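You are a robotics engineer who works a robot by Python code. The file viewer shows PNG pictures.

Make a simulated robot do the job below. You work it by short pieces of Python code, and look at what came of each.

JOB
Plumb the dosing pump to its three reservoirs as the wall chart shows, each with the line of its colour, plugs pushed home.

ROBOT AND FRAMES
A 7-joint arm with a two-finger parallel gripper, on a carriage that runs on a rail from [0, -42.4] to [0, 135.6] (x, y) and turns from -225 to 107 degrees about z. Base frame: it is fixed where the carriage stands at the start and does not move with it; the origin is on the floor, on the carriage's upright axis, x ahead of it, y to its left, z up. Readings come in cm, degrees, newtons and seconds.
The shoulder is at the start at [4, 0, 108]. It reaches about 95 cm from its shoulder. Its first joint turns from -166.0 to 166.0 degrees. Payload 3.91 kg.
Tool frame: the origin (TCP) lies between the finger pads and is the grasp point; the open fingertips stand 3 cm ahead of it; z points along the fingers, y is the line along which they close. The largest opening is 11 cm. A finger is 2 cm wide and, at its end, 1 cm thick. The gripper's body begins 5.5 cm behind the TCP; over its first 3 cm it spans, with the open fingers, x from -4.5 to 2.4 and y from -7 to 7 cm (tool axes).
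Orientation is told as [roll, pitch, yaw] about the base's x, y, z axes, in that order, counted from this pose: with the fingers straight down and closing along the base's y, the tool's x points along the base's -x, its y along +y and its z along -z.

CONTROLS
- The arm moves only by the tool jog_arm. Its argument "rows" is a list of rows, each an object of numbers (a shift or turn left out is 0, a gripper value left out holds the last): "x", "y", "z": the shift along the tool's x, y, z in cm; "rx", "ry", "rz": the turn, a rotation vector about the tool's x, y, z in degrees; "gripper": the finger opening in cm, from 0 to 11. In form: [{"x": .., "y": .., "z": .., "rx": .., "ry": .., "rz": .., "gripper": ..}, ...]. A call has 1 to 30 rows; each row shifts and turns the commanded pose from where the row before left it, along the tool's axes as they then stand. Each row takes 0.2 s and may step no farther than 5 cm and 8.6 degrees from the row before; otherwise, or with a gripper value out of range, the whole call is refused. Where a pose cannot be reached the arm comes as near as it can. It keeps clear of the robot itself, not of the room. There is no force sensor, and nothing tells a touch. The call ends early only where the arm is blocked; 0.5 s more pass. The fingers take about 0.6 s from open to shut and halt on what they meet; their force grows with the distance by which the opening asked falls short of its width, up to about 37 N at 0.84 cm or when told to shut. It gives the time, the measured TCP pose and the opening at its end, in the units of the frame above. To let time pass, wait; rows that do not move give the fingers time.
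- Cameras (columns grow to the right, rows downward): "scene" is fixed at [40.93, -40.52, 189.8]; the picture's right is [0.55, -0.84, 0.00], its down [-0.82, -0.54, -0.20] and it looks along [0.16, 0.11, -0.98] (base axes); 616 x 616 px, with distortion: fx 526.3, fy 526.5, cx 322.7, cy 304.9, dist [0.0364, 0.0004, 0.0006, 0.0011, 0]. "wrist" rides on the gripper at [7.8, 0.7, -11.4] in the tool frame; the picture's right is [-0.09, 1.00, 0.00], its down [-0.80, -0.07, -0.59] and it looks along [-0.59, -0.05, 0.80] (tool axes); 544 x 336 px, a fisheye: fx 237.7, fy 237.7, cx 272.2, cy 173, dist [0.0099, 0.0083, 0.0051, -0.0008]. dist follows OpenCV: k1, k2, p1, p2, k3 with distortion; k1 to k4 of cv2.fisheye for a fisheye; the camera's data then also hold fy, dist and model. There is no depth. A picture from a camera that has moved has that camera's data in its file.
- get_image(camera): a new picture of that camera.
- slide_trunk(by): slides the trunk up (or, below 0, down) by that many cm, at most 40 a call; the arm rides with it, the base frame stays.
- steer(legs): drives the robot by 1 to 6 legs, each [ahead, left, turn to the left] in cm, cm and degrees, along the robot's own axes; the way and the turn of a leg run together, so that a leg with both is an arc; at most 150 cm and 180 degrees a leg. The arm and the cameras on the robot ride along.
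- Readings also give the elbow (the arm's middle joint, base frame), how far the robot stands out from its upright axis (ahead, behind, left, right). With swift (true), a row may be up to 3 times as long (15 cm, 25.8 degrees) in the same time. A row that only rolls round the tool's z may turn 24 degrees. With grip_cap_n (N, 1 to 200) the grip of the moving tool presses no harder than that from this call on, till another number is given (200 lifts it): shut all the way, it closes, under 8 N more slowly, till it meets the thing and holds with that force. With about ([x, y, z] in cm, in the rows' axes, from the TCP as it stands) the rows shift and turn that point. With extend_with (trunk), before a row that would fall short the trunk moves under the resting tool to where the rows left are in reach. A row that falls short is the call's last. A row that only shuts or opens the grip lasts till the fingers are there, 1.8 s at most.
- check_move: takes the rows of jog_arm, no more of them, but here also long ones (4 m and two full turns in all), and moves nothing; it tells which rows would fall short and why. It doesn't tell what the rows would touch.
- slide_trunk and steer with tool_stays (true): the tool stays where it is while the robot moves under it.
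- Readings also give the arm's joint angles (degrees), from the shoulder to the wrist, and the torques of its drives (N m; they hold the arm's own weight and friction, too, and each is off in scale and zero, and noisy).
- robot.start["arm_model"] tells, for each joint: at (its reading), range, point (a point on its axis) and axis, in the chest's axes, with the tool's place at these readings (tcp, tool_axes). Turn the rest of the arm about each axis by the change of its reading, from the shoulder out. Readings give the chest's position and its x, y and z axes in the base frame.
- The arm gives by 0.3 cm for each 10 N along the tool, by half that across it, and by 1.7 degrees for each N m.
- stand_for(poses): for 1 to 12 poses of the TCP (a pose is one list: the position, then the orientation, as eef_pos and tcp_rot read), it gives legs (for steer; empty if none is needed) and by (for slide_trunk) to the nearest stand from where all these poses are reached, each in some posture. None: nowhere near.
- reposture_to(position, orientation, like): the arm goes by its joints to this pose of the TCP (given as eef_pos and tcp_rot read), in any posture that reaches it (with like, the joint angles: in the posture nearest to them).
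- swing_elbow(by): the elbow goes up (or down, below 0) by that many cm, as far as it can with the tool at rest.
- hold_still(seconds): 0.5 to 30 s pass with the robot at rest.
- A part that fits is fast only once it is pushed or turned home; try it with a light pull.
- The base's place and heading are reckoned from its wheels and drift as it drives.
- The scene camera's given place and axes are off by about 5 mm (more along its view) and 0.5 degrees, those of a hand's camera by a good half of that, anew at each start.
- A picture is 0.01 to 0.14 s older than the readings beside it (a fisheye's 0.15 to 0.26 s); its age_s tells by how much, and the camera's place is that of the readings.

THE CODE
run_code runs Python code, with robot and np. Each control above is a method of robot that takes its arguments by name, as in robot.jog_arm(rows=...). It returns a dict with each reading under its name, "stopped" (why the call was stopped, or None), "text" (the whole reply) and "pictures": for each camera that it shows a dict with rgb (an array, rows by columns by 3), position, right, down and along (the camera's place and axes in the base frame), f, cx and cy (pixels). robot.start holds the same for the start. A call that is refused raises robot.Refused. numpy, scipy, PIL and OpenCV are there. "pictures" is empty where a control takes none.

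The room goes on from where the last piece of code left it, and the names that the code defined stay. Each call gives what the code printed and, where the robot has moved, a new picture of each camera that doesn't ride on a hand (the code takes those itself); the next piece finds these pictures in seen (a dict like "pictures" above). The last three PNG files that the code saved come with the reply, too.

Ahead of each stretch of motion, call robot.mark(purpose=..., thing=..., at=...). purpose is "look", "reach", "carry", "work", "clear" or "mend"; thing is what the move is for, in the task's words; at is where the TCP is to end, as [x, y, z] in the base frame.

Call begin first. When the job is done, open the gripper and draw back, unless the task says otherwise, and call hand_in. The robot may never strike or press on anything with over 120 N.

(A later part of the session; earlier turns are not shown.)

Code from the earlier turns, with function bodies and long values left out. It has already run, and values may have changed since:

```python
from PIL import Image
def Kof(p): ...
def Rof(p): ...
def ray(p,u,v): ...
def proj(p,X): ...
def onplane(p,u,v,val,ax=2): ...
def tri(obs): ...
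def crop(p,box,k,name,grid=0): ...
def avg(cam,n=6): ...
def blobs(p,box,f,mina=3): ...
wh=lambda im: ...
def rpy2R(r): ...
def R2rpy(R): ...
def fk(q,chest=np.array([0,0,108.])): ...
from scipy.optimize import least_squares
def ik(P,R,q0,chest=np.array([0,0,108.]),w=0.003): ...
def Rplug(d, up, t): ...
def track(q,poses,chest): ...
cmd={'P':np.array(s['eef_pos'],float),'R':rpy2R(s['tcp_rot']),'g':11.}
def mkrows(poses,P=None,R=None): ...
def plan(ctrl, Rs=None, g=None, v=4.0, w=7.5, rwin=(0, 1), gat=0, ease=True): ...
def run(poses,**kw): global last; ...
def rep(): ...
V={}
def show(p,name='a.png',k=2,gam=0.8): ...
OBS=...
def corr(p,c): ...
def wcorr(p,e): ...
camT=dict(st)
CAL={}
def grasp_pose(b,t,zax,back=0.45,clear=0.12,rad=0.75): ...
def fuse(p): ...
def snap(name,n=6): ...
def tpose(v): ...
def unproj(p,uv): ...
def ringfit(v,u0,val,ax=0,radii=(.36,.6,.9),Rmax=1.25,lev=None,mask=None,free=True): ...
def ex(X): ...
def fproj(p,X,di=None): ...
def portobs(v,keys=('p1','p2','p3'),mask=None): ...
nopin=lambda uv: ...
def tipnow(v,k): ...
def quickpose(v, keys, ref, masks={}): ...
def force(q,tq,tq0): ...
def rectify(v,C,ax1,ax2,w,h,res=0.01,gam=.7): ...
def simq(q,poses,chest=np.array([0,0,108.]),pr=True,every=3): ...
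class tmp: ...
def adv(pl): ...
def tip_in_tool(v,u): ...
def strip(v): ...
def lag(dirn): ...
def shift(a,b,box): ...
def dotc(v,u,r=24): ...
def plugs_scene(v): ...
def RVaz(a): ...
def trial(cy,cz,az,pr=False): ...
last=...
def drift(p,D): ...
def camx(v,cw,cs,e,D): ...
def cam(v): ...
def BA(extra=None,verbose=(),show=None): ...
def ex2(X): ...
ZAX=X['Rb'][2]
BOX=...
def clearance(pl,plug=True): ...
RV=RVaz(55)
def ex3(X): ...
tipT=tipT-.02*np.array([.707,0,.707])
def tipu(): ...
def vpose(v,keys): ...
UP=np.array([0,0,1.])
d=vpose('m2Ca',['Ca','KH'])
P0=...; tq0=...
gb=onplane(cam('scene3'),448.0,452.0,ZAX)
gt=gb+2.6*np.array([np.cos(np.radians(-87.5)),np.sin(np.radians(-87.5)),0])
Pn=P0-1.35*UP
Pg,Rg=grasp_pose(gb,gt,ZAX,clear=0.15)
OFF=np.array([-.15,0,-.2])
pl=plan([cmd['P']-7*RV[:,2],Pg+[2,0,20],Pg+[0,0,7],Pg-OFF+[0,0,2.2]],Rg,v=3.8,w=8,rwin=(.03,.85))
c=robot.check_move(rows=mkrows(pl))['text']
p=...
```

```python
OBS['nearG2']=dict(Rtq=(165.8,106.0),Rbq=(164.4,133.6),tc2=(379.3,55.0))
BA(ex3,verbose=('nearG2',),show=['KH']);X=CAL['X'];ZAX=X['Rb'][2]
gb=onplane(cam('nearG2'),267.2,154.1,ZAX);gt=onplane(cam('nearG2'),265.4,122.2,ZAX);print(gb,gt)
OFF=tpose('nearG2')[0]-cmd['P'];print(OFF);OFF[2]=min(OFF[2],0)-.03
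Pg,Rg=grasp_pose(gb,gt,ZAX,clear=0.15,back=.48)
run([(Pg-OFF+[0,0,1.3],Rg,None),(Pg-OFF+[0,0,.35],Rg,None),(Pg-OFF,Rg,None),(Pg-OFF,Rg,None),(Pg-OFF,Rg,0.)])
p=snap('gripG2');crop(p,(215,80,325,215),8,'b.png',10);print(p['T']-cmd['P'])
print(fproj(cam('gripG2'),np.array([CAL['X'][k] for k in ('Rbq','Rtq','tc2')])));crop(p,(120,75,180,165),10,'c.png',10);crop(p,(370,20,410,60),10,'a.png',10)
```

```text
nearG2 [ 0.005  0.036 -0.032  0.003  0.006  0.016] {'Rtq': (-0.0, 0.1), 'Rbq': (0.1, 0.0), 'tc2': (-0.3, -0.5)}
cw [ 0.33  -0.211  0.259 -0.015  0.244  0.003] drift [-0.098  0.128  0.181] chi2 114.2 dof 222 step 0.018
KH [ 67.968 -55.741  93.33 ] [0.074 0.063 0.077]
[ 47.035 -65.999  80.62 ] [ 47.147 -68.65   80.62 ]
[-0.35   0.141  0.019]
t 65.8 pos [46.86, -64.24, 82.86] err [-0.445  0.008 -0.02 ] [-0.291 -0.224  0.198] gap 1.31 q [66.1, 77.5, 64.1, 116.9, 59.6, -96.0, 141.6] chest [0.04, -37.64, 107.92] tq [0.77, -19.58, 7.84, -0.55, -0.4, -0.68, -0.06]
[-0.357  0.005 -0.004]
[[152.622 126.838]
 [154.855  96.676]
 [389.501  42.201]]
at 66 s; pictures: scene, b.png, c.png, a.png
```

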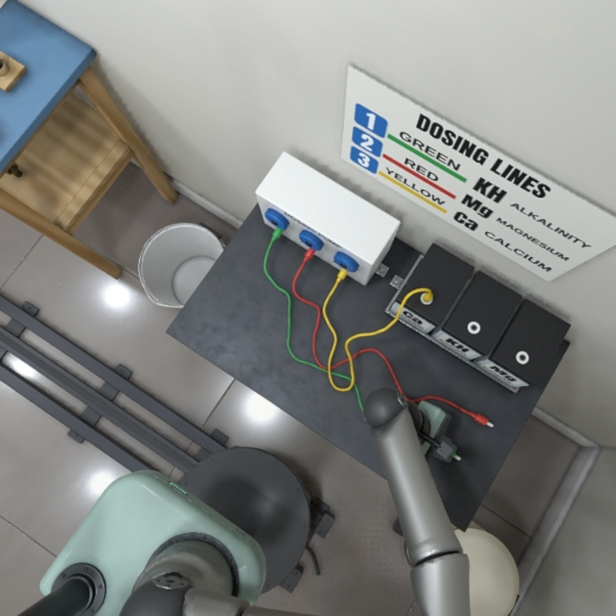

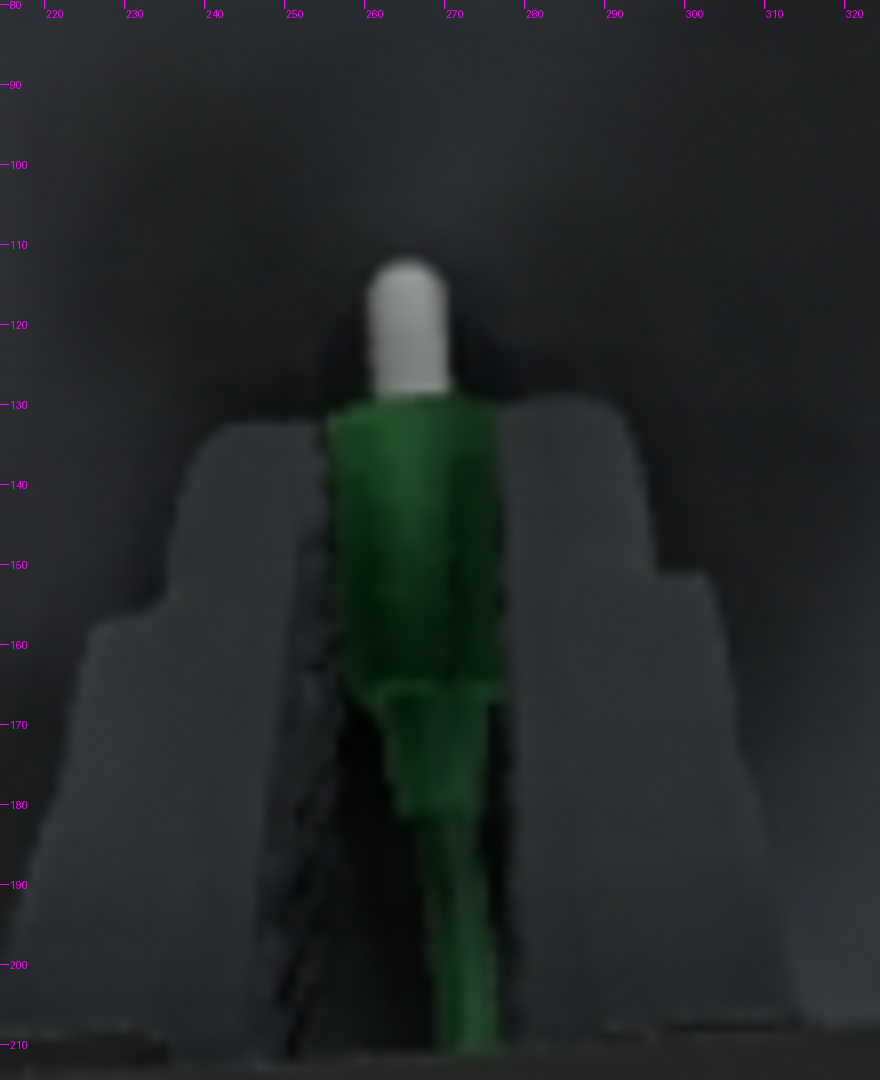

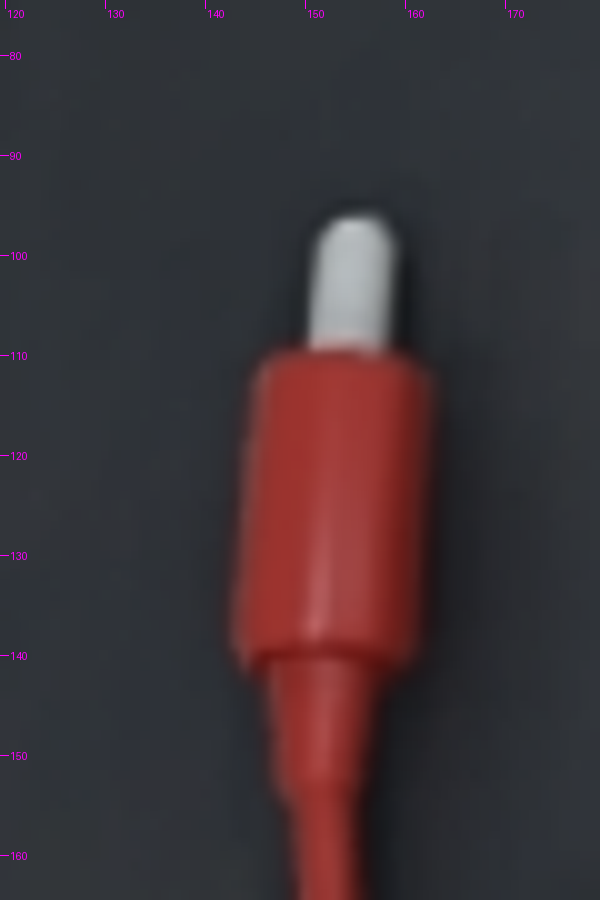

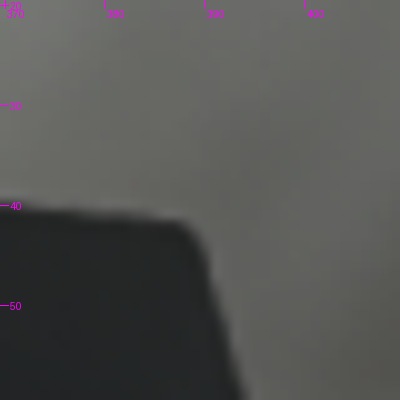

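```python
OBS['gripG2']=dict(Rtq=(155.3,96.0),Rbq=(152.8,126.0),tc2=(388.8,41.6))
BA(ex3,verbose=('gripG2',),show=['KH']);X=CAL['X'];ZAX=X['Rb'][2]
tipT=tip_in_tool('gripG2',(265.3,111.7));print(tipT)
RV=RVaz(50);OFF=np.array([-.35,.15,0]);Ps=X['KH']+[0,0,.8]-RV@tipT-OFF
pl=plan([cmd['P']+[0,2,13],Ps+[-11,-3,8],Ps+[0,0,7],Ps+[0,0,.9]],RV,v=3.2,w=7,rwin=(.1,.85))+[(Ps+[0,0,.3],RV,None),(Ps,RV,None)]
print(len(pl),clearance(pl));simq(last['joint angles'],pl,chest=np.array(last['chest position']),every=5)
c=robot.check_move(rows=mkrows(pl))['text'];print(c)
if c.startswith('every') and clearance(pl)[1:].min()>.7:
    robot.mark(purpose='carry',thing='green line, plug to KH reservoir',at=(X['KH']-[0,0,1.5]-RV@tipT).round(1).tolist())
    run(pl);p=snap('mKH');show(p,'a.png');crop(p,(215,60,325,215),7,'b.png',10)
    Image.fromarray(np.hstack([strip(v) for v in ('gripG2','mKH')])).save('c.png');d=vpose('mKH',['KH','Mg'])
```

```text
gripG2 [ 0.007  0.053  0.008 -0.001 -0.001  0.003] {'Rtq': (-0.1, -0.0), 'Rbq': (0.1, 0.0), 'tc2': (0.4, 0.2)}
cw [ 0.329 -0.209  0.253 -0.012  0.244  0.007] drift [-0.1    0.112  0.183] chi2 115.3 dof 228 step 0.018
KH [ 67.962 -55.752  93.334] [0.073 0.062 0.077]
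[1.573 0.011 4.794]
20 [ 1.8  4.3  5.9  7.5  8.7  9.2 10.2 10.5  9.6  8.8  8.3  7.9  6.9  6.1
  5.7  5.3  3.3  1.7  1.1  0.8]
0 [ 66.  76.  66. 117.  62. -97. 141.] 0.0 [ 22. -70. 115.]
5 [ 76.  76.  88. 111.  84. -91. 136.] 0.0 [ 17. -73. 117.]
10 [ 76.  84. 103.  96. 102. -86. 137.] 0.0 [ 17. -73. 113.]
15 [ 69.  94. 110.  82. 111. -73. 141.] 0.0 [ 21. -72. 106.]
19 [ 66.  97. 107.  78. 108. -71. 138.] 0.0 [ 22. -71. 104.]
every row is in reach
t 70.3 pos [66.42, -57.33, 98.63] err [-0.437  0.324 -0.006] [-0.547 -0.192  0.406] gap 1.31 q [66.8, 96.9, 107.3, 79.8, 108.2, -70.5, 138.8] chest [-0.02, -37.64, 107.56] tq [0.53, -23.02, 9.3, 1.63, 0.61, 0.78, -0.07]
mKH [264.26 103.18] [ 68.05  -55.507  93.334] blur,radii [-1.107] rms 14.0
mKH [121.21  56.44] [ 68.109 -65.7    93.335] blur,radii [0.723] rms 6.4
e [ 0.052 -0.095 -0.106  0.042 -0.001 -0.037]
true-cmd [-0.379  0.219 -0.127] [-0.406 -0.2    0.339] tip [ 67.939 -55.707  94.   ] to port [ 0.023 -0.046 -0.666]
at 71 s; pictures: scene, a.png, b.png, c.png
```

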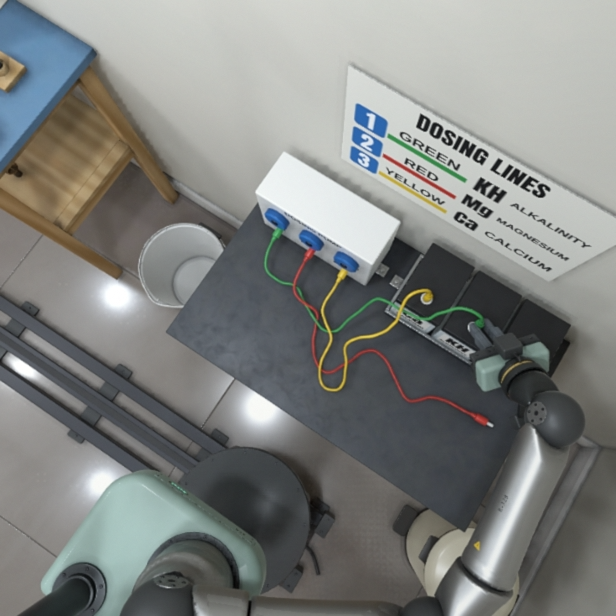

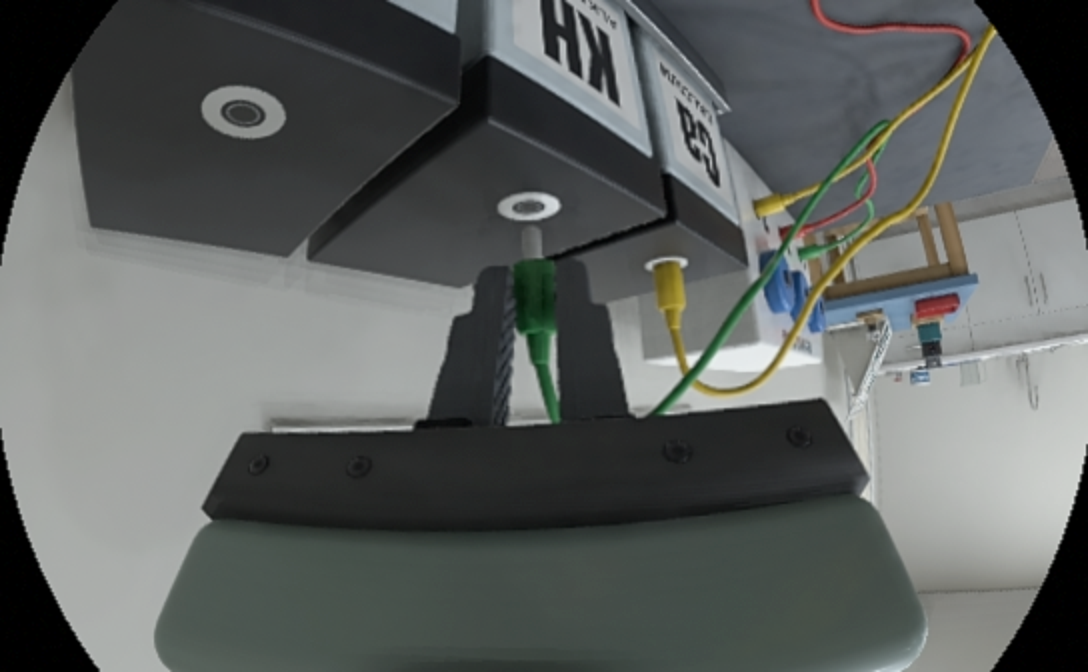

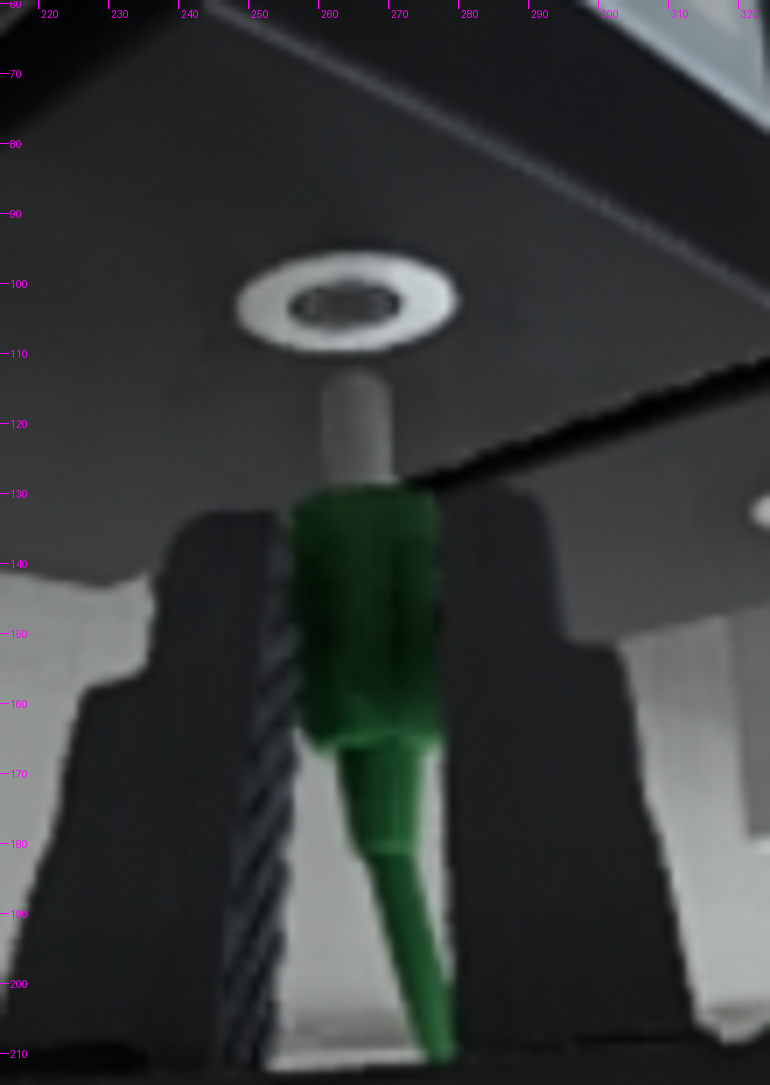

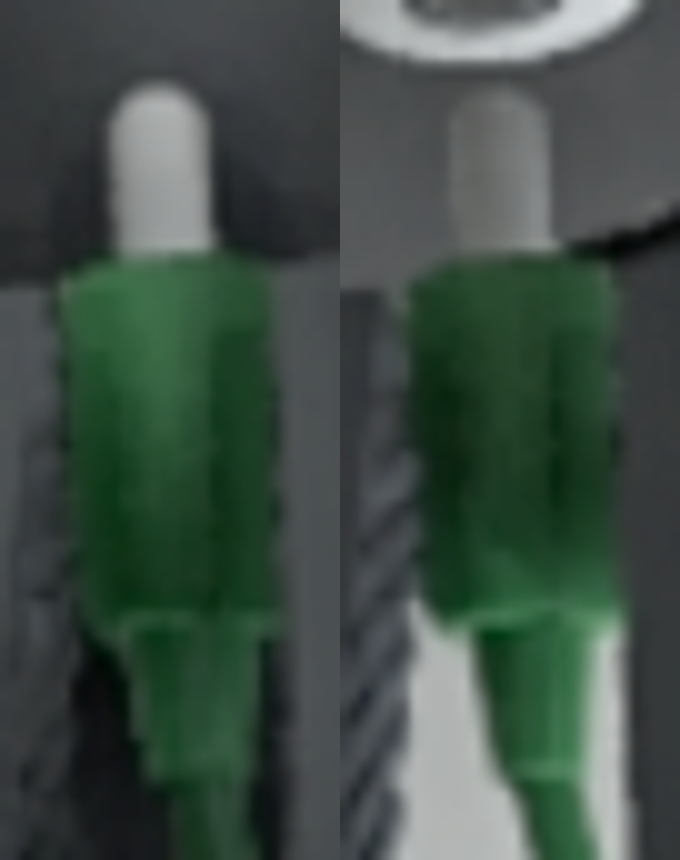

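```python
P0=cmd['P']+d;tq0=last['joint torques']
robot.mark(purpose='work',thing='green line, push plug home in KH reservoir',at=(P0-1.5*UP).round(1).tolist())
run([(P0-z*UP,RV,None) for z in (-.3,.05,.4,.8)]);print('lag',lag(-UP),'F',force(last['joint angles'],last['joint torques'],tq0))
if lag(-UP)<0.42:
    run([(P0-z*UP,RV,None) for z in (1.15,1.5,1.8,2.0,2.0)]);print('F',force(last['joint angles'],last['joint torques'],tq0))
p=snap('hKH');crop(p,(215,60,325,215),7,'b.png',10);show(p,'c.png')
```

```text
t 72.1 pos [66.48, -57.57, 97.37] err [-0.401  0.129  0.2  ] [-0.225 -0.272  0.446] gap 1.3 q [66.9, 97.8, 106.4, 79.6, 108.0, -69.9, 137.9] chest [-0.08, -37.61, 107.79] tq [0.27, -21.81, 8.21, 0.76, -0.02, 1.04, -0.14]
lag 0.19976677064060766 F [ 3.148 -0.589 -2.996]
t 73.2 pos [66.43, -57.54, 96.35] err [-0.451  0.159  0.38 ] [ 0.173 -0.418  0.587] gap 1.3 q [67.1, 98.8, 105.9, 79.5, 108.0, -69.2, 137.0] chest [-0.12, -37.6, 107.79] tq [1.3, -19.58, 4.82, -0.18, -1.19, 0.52, -0.13]
F [ 4.642 -2.239 -9.836]
at 73 s; pictures: scene, b.png, c.png
```

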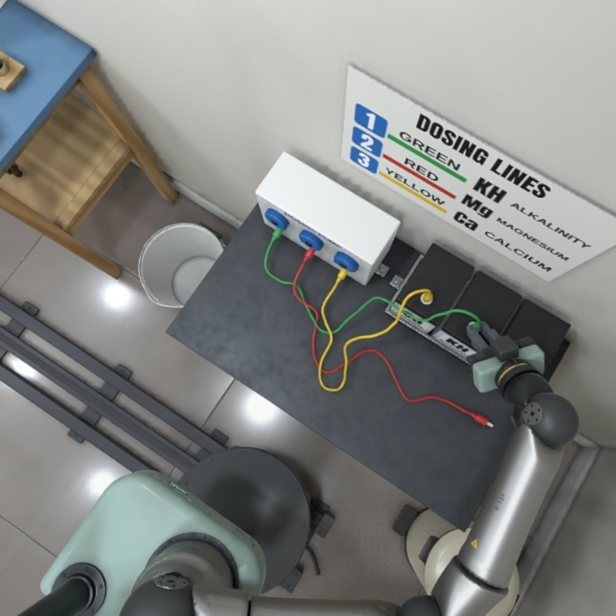

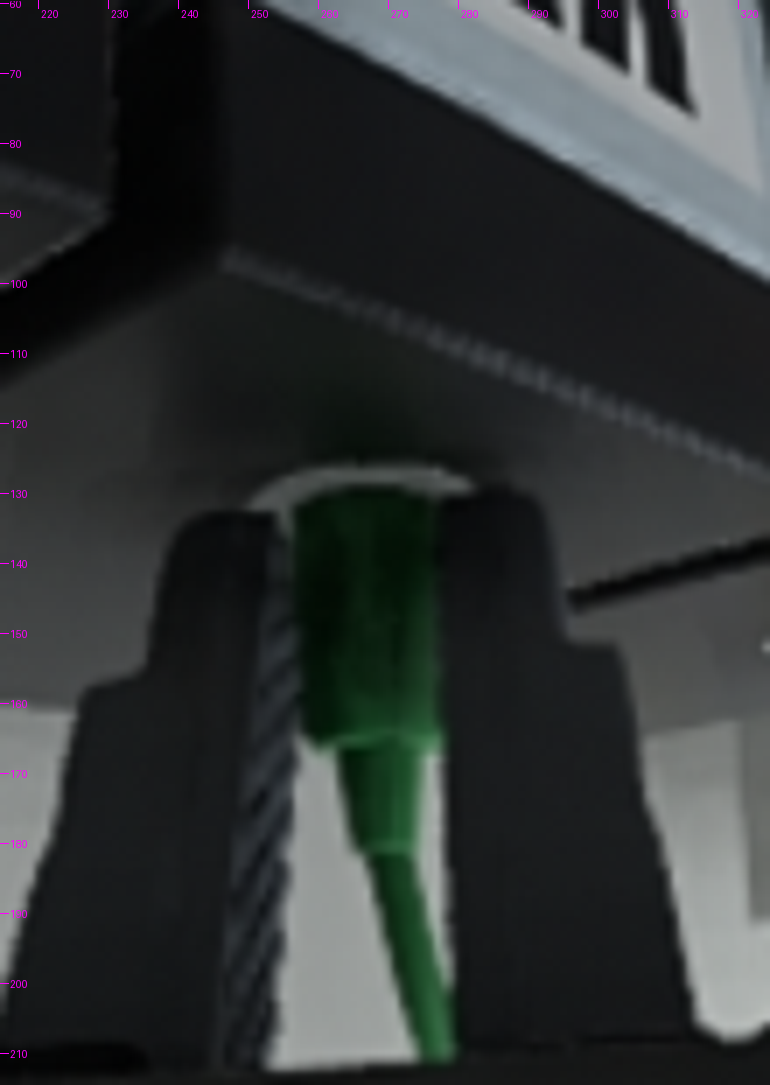

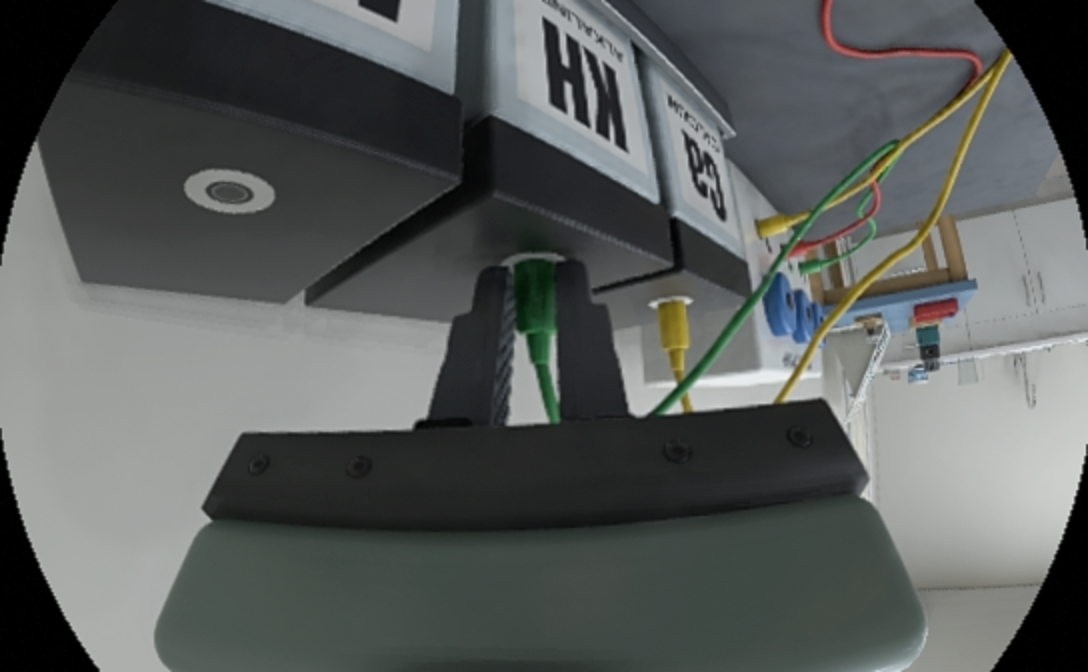

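```python
run([(P0-z*UP,RV,None) for z in (2.15,2.25,2.25)]);print('F',force(last['joint angles'],last['joint torques'],tq0))
p=snap('h2KH');Image.fromarray(np.hstack([np.array(Image.fromarray((255*(V[v]['rgb']/255.)**.6).astype(np.uint8)).crop((245,115,287,190)).resize((336,600),Image.BICUBIC)) for v in ('hCa','uCa','hKH','h2KH')])).save('a.png')
```

```text
t 73.8 pos [66.42, -57.55, 96.34] err [-0.461  0.149  0.62 ] [ 0.206 -0.536  0.516] gap 1.3 q [67.1, 98.9, 106.0, 79.6, 108.0, -69.1, 136.9] chest [-0.13, -37.59, 107.79] tq [1.15, -18.18, 3.3, -0.38, -1.54, -0.01, -0.14]
F [  4.136  -2.265 -13.058]
at 74 s; pictures: scene, a.png
```

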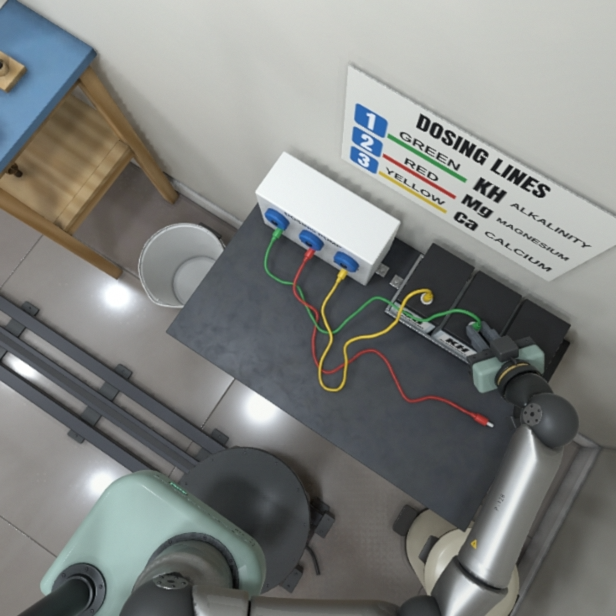

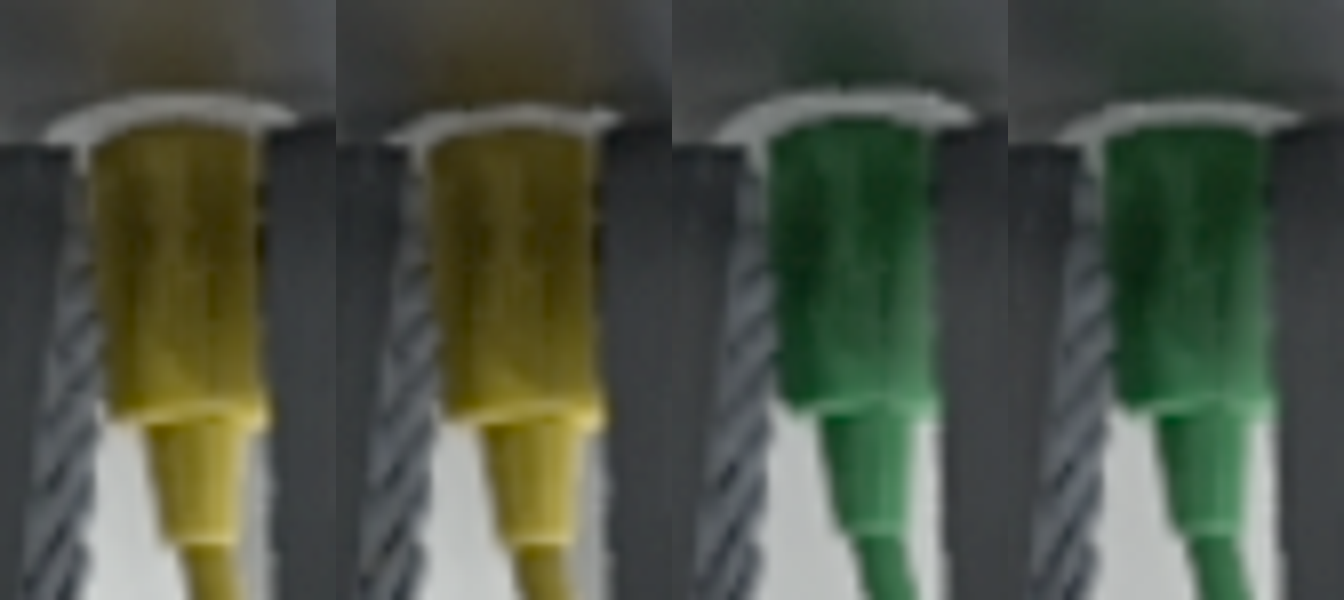

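```python
robot.mark(purpose='work',thing='green line, light pull on plug in KH reservoir',at=(P0-1.2*UP).round(1).tolist())
run([(P0-z*UP,RV,None) for z in (1.8,1.45,1.2,1.2)]);print('F',force(last['joint angles'],last['joint torques'],tq0))
p=snap('uKH');print('ring',shift('h2KH','uKH',(245,120,287,136)))
def cmp(vs): Image.fromarray(np.hstack([np.array(Image.fromarray((255*(V[v]['rgb']/255.)**.6).astype(np.uint8)).crop((245,115,287,190)).resize((336,600),Image.BICUBIC)) for v in vs])).save('b.png')
cmp(('uCa','h2KH','uKH'))
V['scene4']=avg('scene');crop(V['scene4'],(280,230,580,530),4,'a.png',20)
print(fproj(cam('scene4'),np.array([CAL['X'][k] for k in ('Rbq','Rtq')])));ZAX=CAL['X']['Rb'][2];plugs_scene('scene4')
```

```text
t 74.7 pos [66.48, -57.51, 96.39] err [-0.401  0.189 -0.38 ] [-0.385  0.319  0.6  ] gap 1.3 q [66.9, 98.1, 105.6, 79.4, 108.1, -69.6, 137.4] chest [-0.09, -37.54, 107.71] tq [1.83, -26.59, 13.1, 1.01, 0.4, 2.36, -0.11]
F [ 3.833 -3.107  6.288]
ring (array([ 0.16, -0.32], dtype=float32), 0.954)
[[480.453 419.15 ]
 [492.619 425.909]]
R [480.2 418.8] [489.6 424.3] [ 56.121 -68.19   80.63 ] dir -87.1
at 75 s; pictures: scene, b.png, a.png
```

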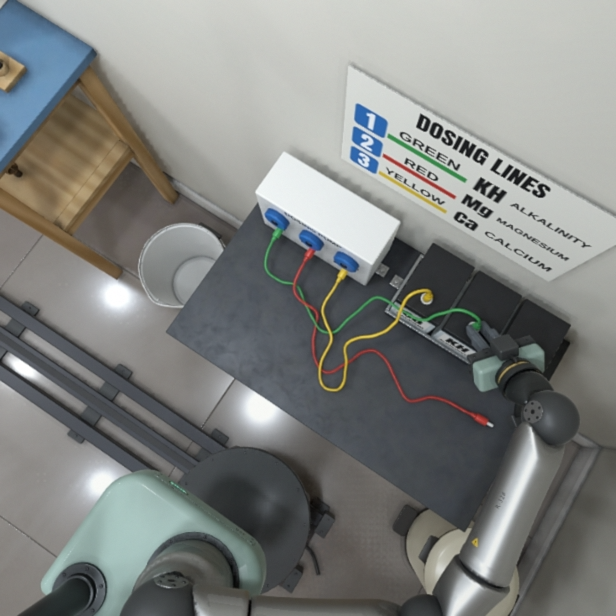

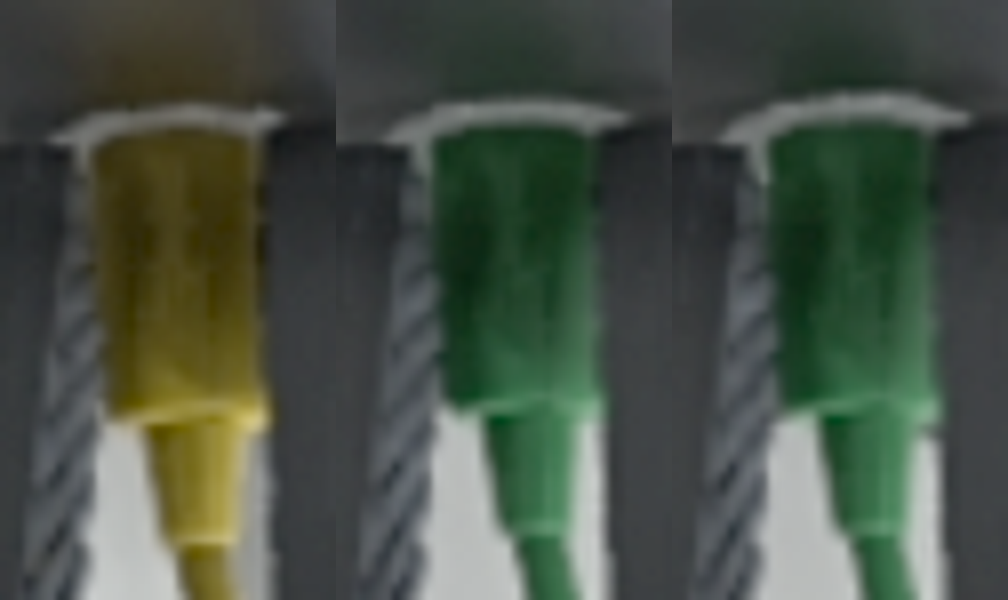

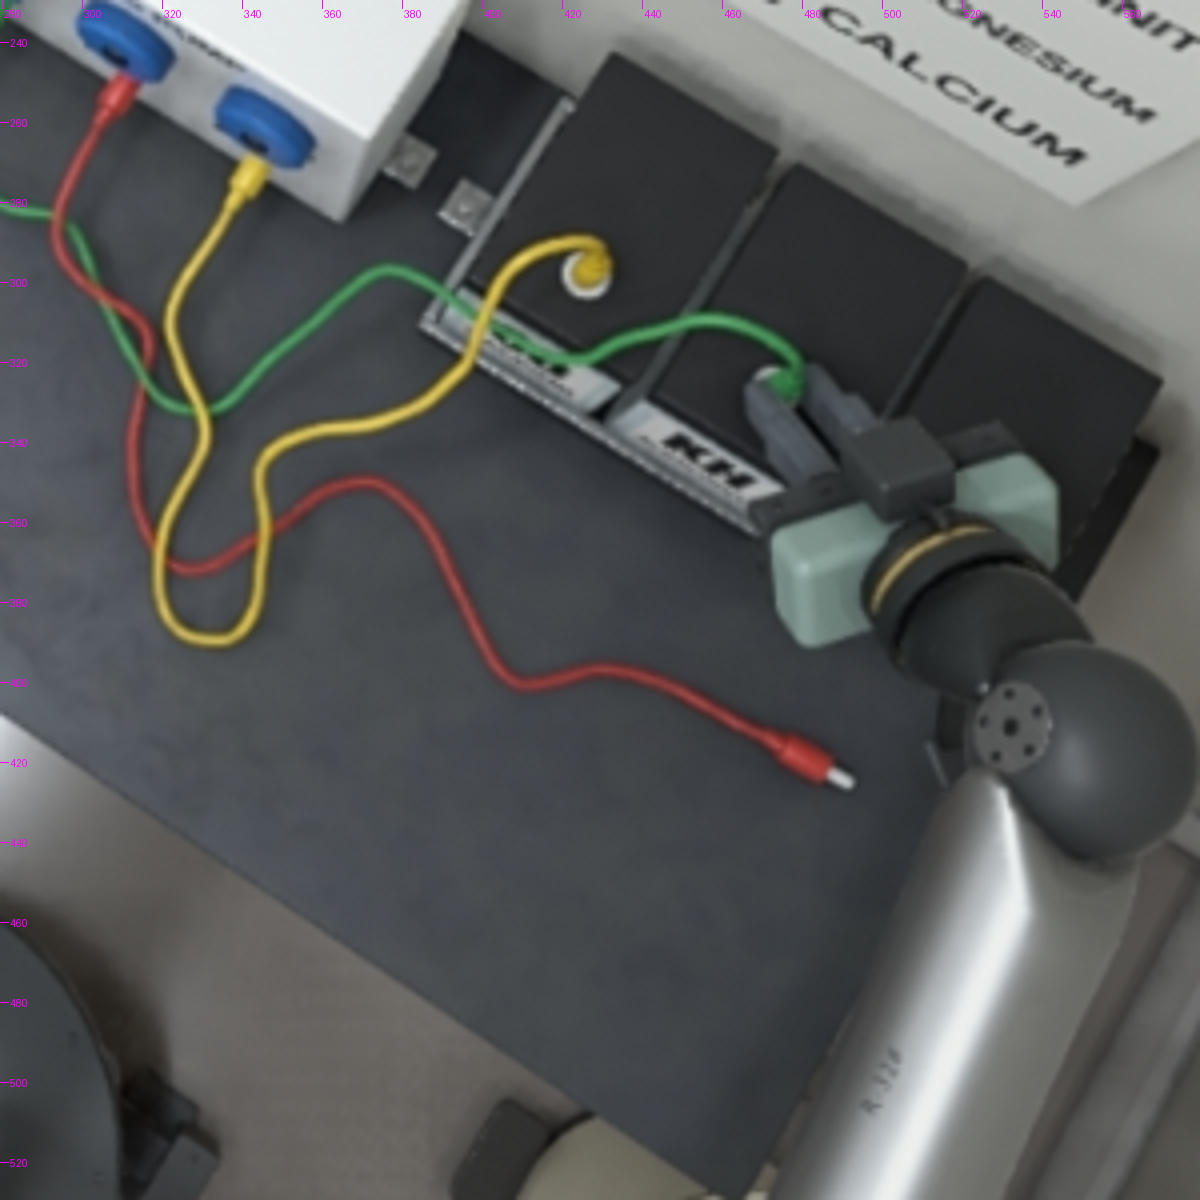

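```python
print('tray',tri([(cam('m3'),401.5,134.3),(cam('scene4'),384.6,310.8)]))
BOX.append(((63.8,-72,0),(80,-40,83.2)))
X=CAL['X'];Pn=P0-1.45*UP
Pg,Rg=grasp_pose(X['Rbq'],X['Rtq'],ZAX,clear=0.15,back=.48);OFF=np.array([-.38,.1,0]);print(Pg,R2rpy(Rg))
with tmp():
    cmd['P']=Pn-3*RV[:,2]
    pl=plan([cmd['P']-7*RV[:,2],Pg+[-4,0,20],Pg+[-2,0,7],Pg-OFF+[0,0,2.2]],Rg,v=3.6,w=8,rwin=(.03,.8))
cl=clearance([(P+OFF,R,g) for P,R,g in pl],False);print(len(pl),cl,clearance([(Pg,Rg,0)],False));simq(last['joint angles'],pl,chest=np.array(last['chest position']),every=5)
print([ (P-20.5*R[:,2]).round(0).tolist() for P,R,_ in pl[::2]])
if cl.min()>1.2:
    robot.mark(purpose='clear',thing='green line, plug in KH reservoir',at=(Pn-3*RV[:,2]).round(1).tolist())
    run([(Pn,RV,2.9),(Pn,RV,2.9)]+[(Pn-a*RV[:,2],RV,None) for a in (1.,3.)])
    c=robot.check_move(rows=mkrows(pl))['text'];print(c)
    if c.startswith('every'):
        robot.mark(purpose='reach',thing='red line, reservoir-end plug',at=Pg.round(1).tolist())
        run(pl);p=snap('nearR2');show(p,'a.png');crop(p,(215,90,325,215),8,'b.png',10)
        print(fproj(cam('nearR2'),np.array([CAL['X'][k] for k in ('Rbq','Rtq','tc2')])))
```

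```text
tray (array([ 64.067, -40.489,  82.266]), [0.0, 0.0])
[ 55.963 -66.391  82.86 ] [ 0.    45.    93.841]
15 [3.3 4.1 4.7 5.3 6.  6.3 6.6 7.  7.4 6.6 4.5 3.5 3.6 2.5 1.8] [0.2]
0 [ 69.  95. 107.  79. 110. -73. 136.] 0.0 [ 21. -72. 105.]
5 [ 71.  81.  98.  87.  99. -88. 128.] 0.0 [ 19. -72. 114.]
10 [ 68.  74.  81. 101.  76. -92. 126.] 0.0 [ 21. -70. 118.]
14 [ 59.  78.  67.  98.  62. -92. 129.] 0.0 [ 26. -68. 114.]
[[56.0, -71.0, 114.0], [56.0, -69.0, 119.0], [55.0, -67.0, 121.0], [54.0, -63.0, 120.0], [54.0, -60.0, 116.0], [54.0, -56.0, 111.0], [54.0, -52.0, 105.0], [55.0, -52.0, 100.0]]
t 76.1 pos [65.42, -59.29, 98.62] err [-0.097  0.034 -0.022] [-0.045 -0.054  0.229] gap 2.94 q [68.6, 97.8, 107.9, 79.7, 108.5, -71.8, 137.4] chest [-0.05, -37.7, 108.07] tq [0.38, -23.75, 9.24, 1.73, 0.74, 0.55, -0.09]
every row is in reach
t 79.6 pos [56.25, -66.75, 85.16] err [-0.093 -0.259  0.1  ] [-0.19  -0.154  0.201] gap 2.94 q [59.3, 78.8, 67.0, 99.0, 61.1, -92.8, 128.8] chest [-0.04, -37.63, 107.74] tq [0.66, -22.4, 8.54, -1.26, -0.6, -0.59, -0.1]
[[273.851 157.659]
 [271.786 124.85 ]
 [462.864  89.159]]
at 80 s; pictures: scene, a.png, b.png
```

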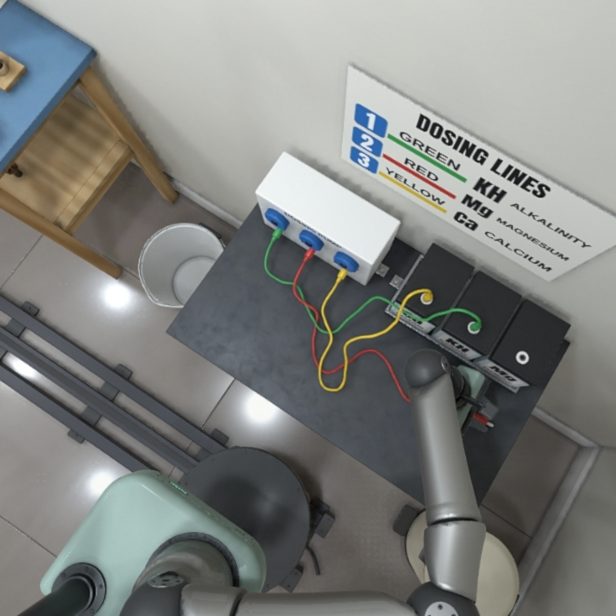

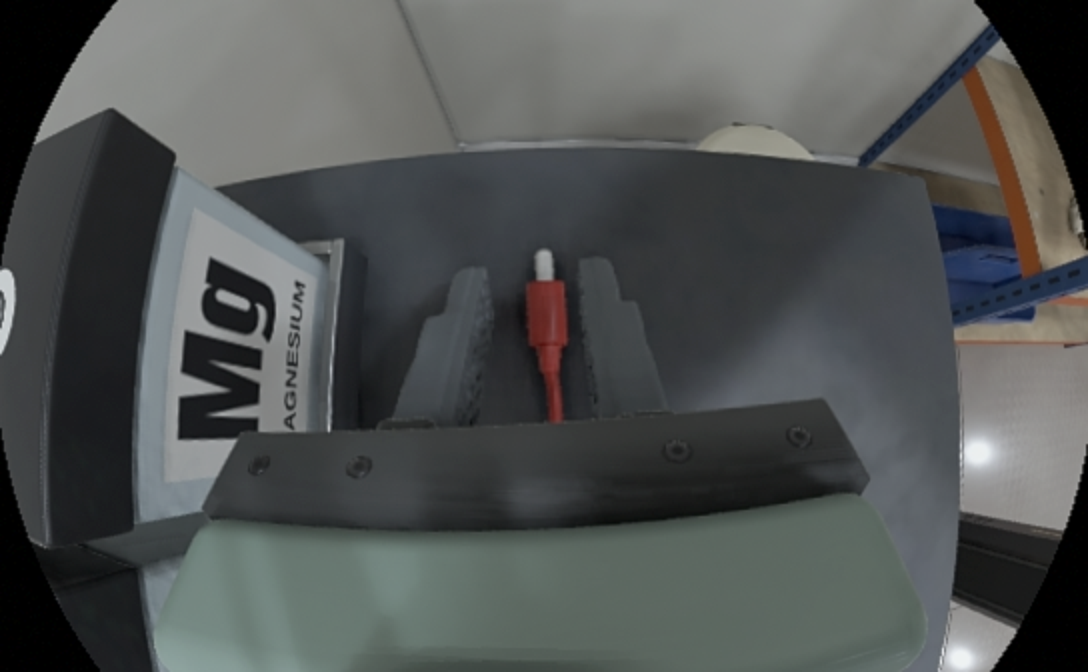

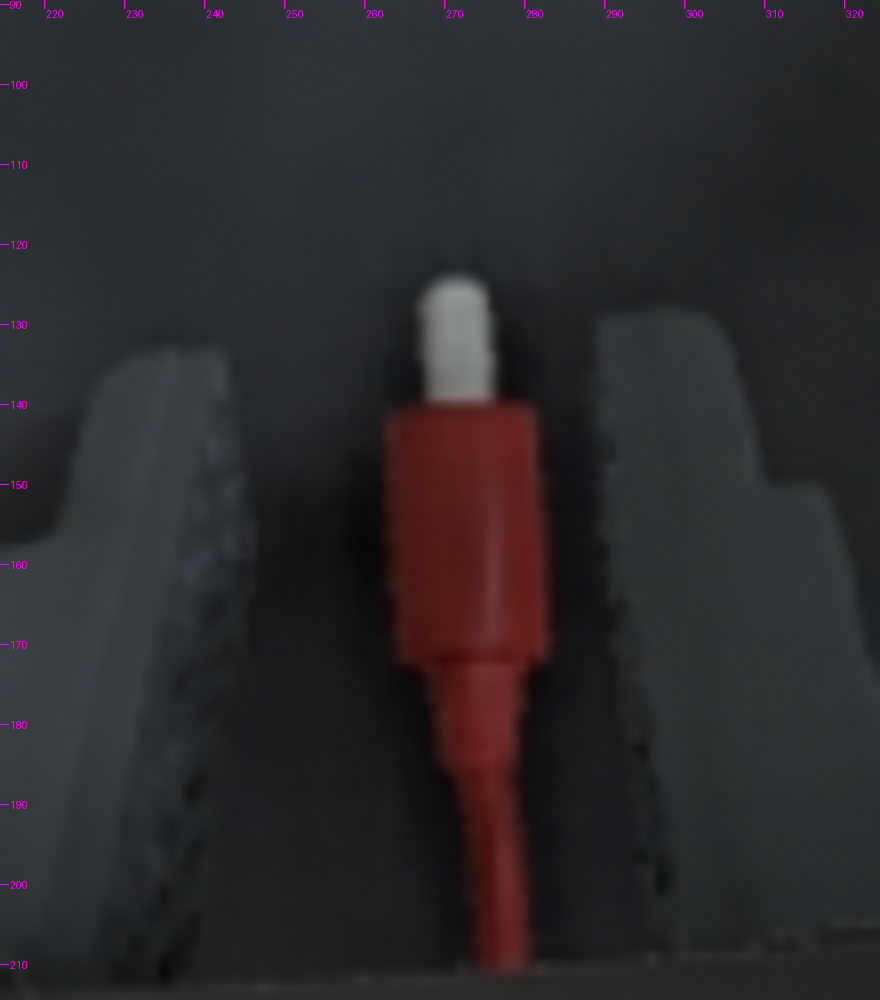

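```python
OBS['nearR2']=dict(Rtq=(271.3,123.9),Rbq=(272.9,156.3),tc2=(461.5,88.5))
BA(ex3,verbose=('nearR2',),show=['Mg','Rbq']);X=CAL['X'];ZAX=X['Rb'][2]
OFF=tpose('nearR2')[0]-cmd['P'];print(OFF);OFF[2]=min(OFF[2],.05)-.03
Pg,Rg=grasp_pose(X['Rbq'],X['Rtq'],ZAX,clear=0.15,back=.48)
run([(Pg-OFF+[0,0,1.3],Rg,None),(Pg-OFF+[0,0,.35],Rg,None),(Pg-OFF,Rg,None),(Pg-OFF,Rg,None),(Pg-OFF,Rg,0.)])
p=snap('gripR2');crop(p,(215,80,325,215),8,'b.png',10);print(p['T']-cmd['P']);show(p,'a.png')
```

```text
nearR2 [-0.043  0.077  0.008  0.001  0.007  0.   ] {'Rtq': (-0.1, -0.1), 'Rbq': (0.1, 0.2), 'tc2': (0.4, -0.2)}
cw [ 0.328 -0.208  0.25  -0.01   0.248  0.017] drift [-0.091  0.102  0.187] chi2 118.0 dof 234 step 0.019
Mg [ 67.996 -65.827  93.338] [0.075 0.057 0.076]
Rbq [ 56.114 -68.304  80.6  ] [0.051 0.048 0.085]
[-0.097 -0.079  0.076]
t 80.9 pos [55.86, -66.24, 82.82] err [-0.24   0.095 -0.011] [-0.096 -0.076  0.113] gap 1.36 q [58.6, 80.5, 65.2, 98.8, 59.8, -92.3, 130.9] chest [-0.03, -37.63, 107.74] tq [0.59, -22.41, 8.16, -1.42, -0.46, -0.56, -0.09]
[-0.309  0.095  0.015]
at 81 s; pictures: scene, b.png, a.png
```

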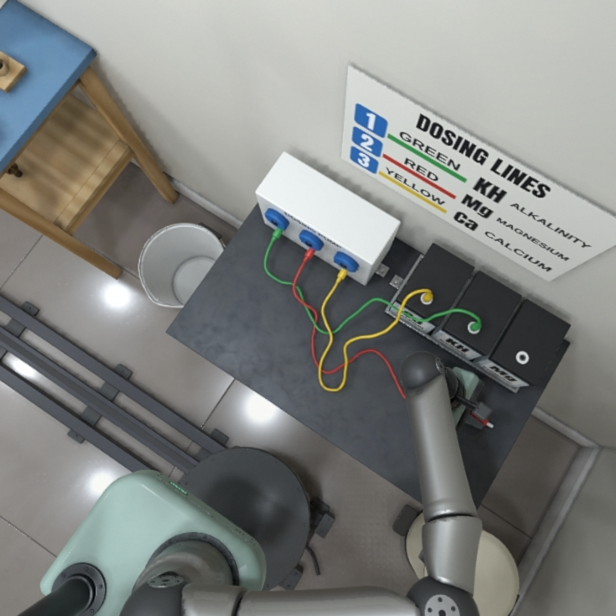

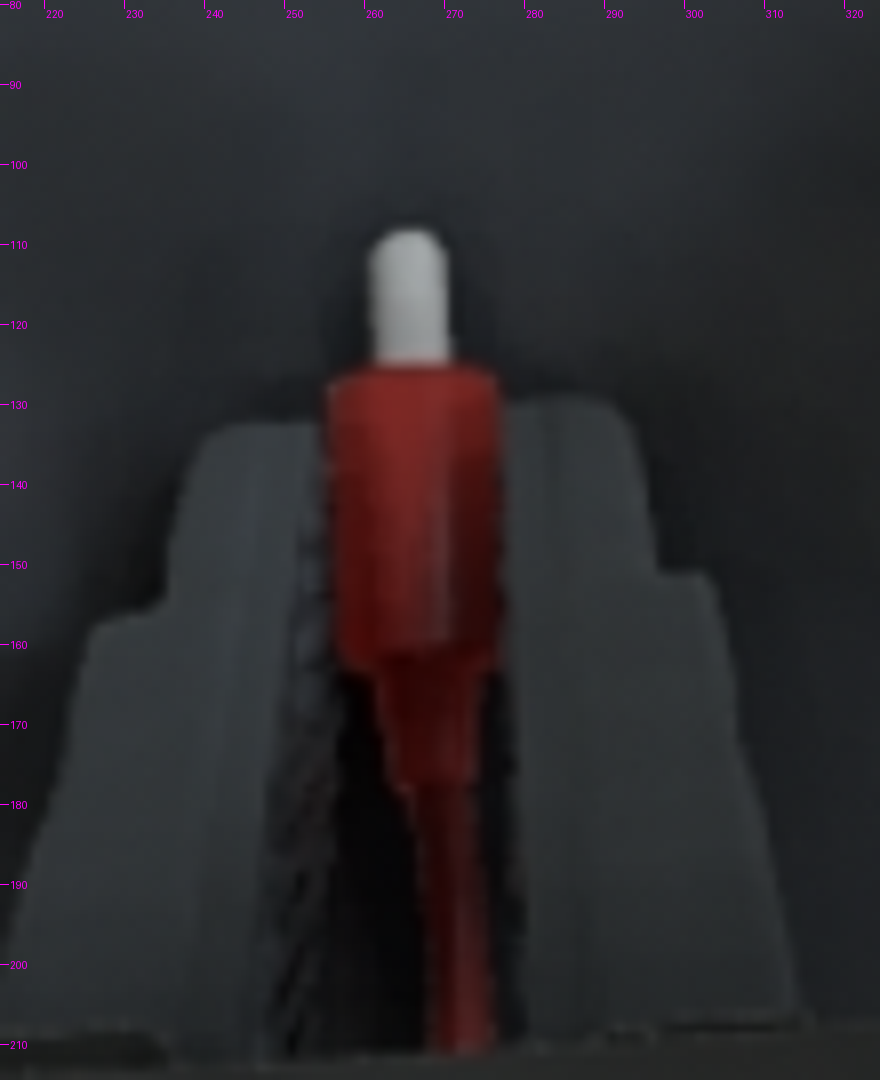

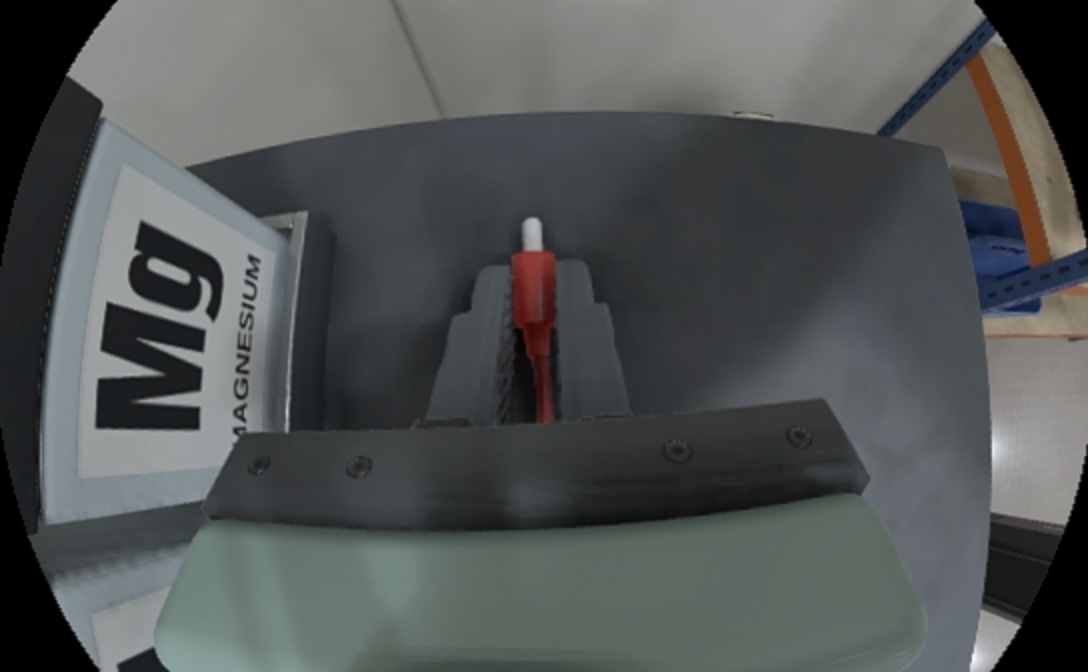

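```python
tipT=tip_in_tool('gripR2',(265.6,108.0));print(tipT)
RV=RVaz(45);OFF=np.array([-.33,.17,-.05]);Ps=X['Mg']+[0,0,.8]-RV@tipT-OFF
pl=plan([cmd['P']+[-2,1,13],Ps+[-12,2,7],Ps+[0,0,7],Ps+[0,0,.9]],RV,v=3.0,w=7,rwin=(.15,.88))+[(Ps+[0,0,.3],RV,None),(Ps,RV,None)]
cl=clearance([(P+OFF,R,g) for P,R,g in pl]);print(len(pl),cl);simq(last['joint angles'],pl,chest=np.array(last['chest position']),every=5)
c=robot.check_move(rows=mkrows(pl))['text'];print(c)
if c.startswith('every') and cl[:-2].min()>1.2 and cl.min()>.7:
    robot.mark(purpose='carry',thing='red line, plug to Mg reservoir',at=(X['Mg']-[0,0,1.5]-RV@tipT).round(1).tolist())
    run(pl);p=snap('mMg');show(p,'a.png');crop(p,(215,60,375,215),7,'b.png',10)
    Image.fromarray(np.hstack([strip(v) for v in ('gripR2','mMg')])).save('c.png');d=vpose('mMg',['Mg'])
```

```text
[1.794 0.051 4.952]
20 [1.6 2.5 2.7 2.5 3.3 5.3 7.  6.7 6.5 6.5 6.8 6.6 6.  5.5 5.2 4.9 3.2 1.7
 1.1 0.8]
0 [ 59.  79.  66.  99.  61. -93. 130.] 0.0 [ 26. -68. 113.]
5 [ 70.  78.  85.  98.  81. -90. 129.] 0.0 [ 20. -71. 116.]
10 [ 74.  83. 101.  86.  99. -87. 130.] 0.0 [ 18. -73. 113.]
15 [ 70.  93. 111.  69. 111. -78. 133.] 0.0 [ 21. -72. 107.]
19 [ 67.  96. 110.  65. 110. -75. 130.] 0.0 [ 22. -71. 105.]
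every row is in reach
t 85.4 pos [66.54, -67.44, 98.91] err [-0.243  0.172 -0.048] [-0.462 -0.042  0.547] gap 1.36 q [67.4, 96.0, 109.4, 66.2, 109.8, -75.0, 130.1] chest [-0.04, -37.63, 107.73] tq [0.92, -25.37, 8.45, 2.64, 0.79, 0.61, -0.01]
mMg [267.83  98.17] [ 68.147 -65.502  93.338] blur,radii [-1.123] rms 13.2
e [ 0.042 -0.144 -0.131 -0.011 -0.001 -0.003]
true-cmd [-0.183  0.06  -0.064] [-0.443 -0.07   0.433] tip [ 68.137 -65.963  94.114] to port [-0.141  0.135 -0.775]
at 86 s; pictures: scene, a.png, b.png, c.png
```

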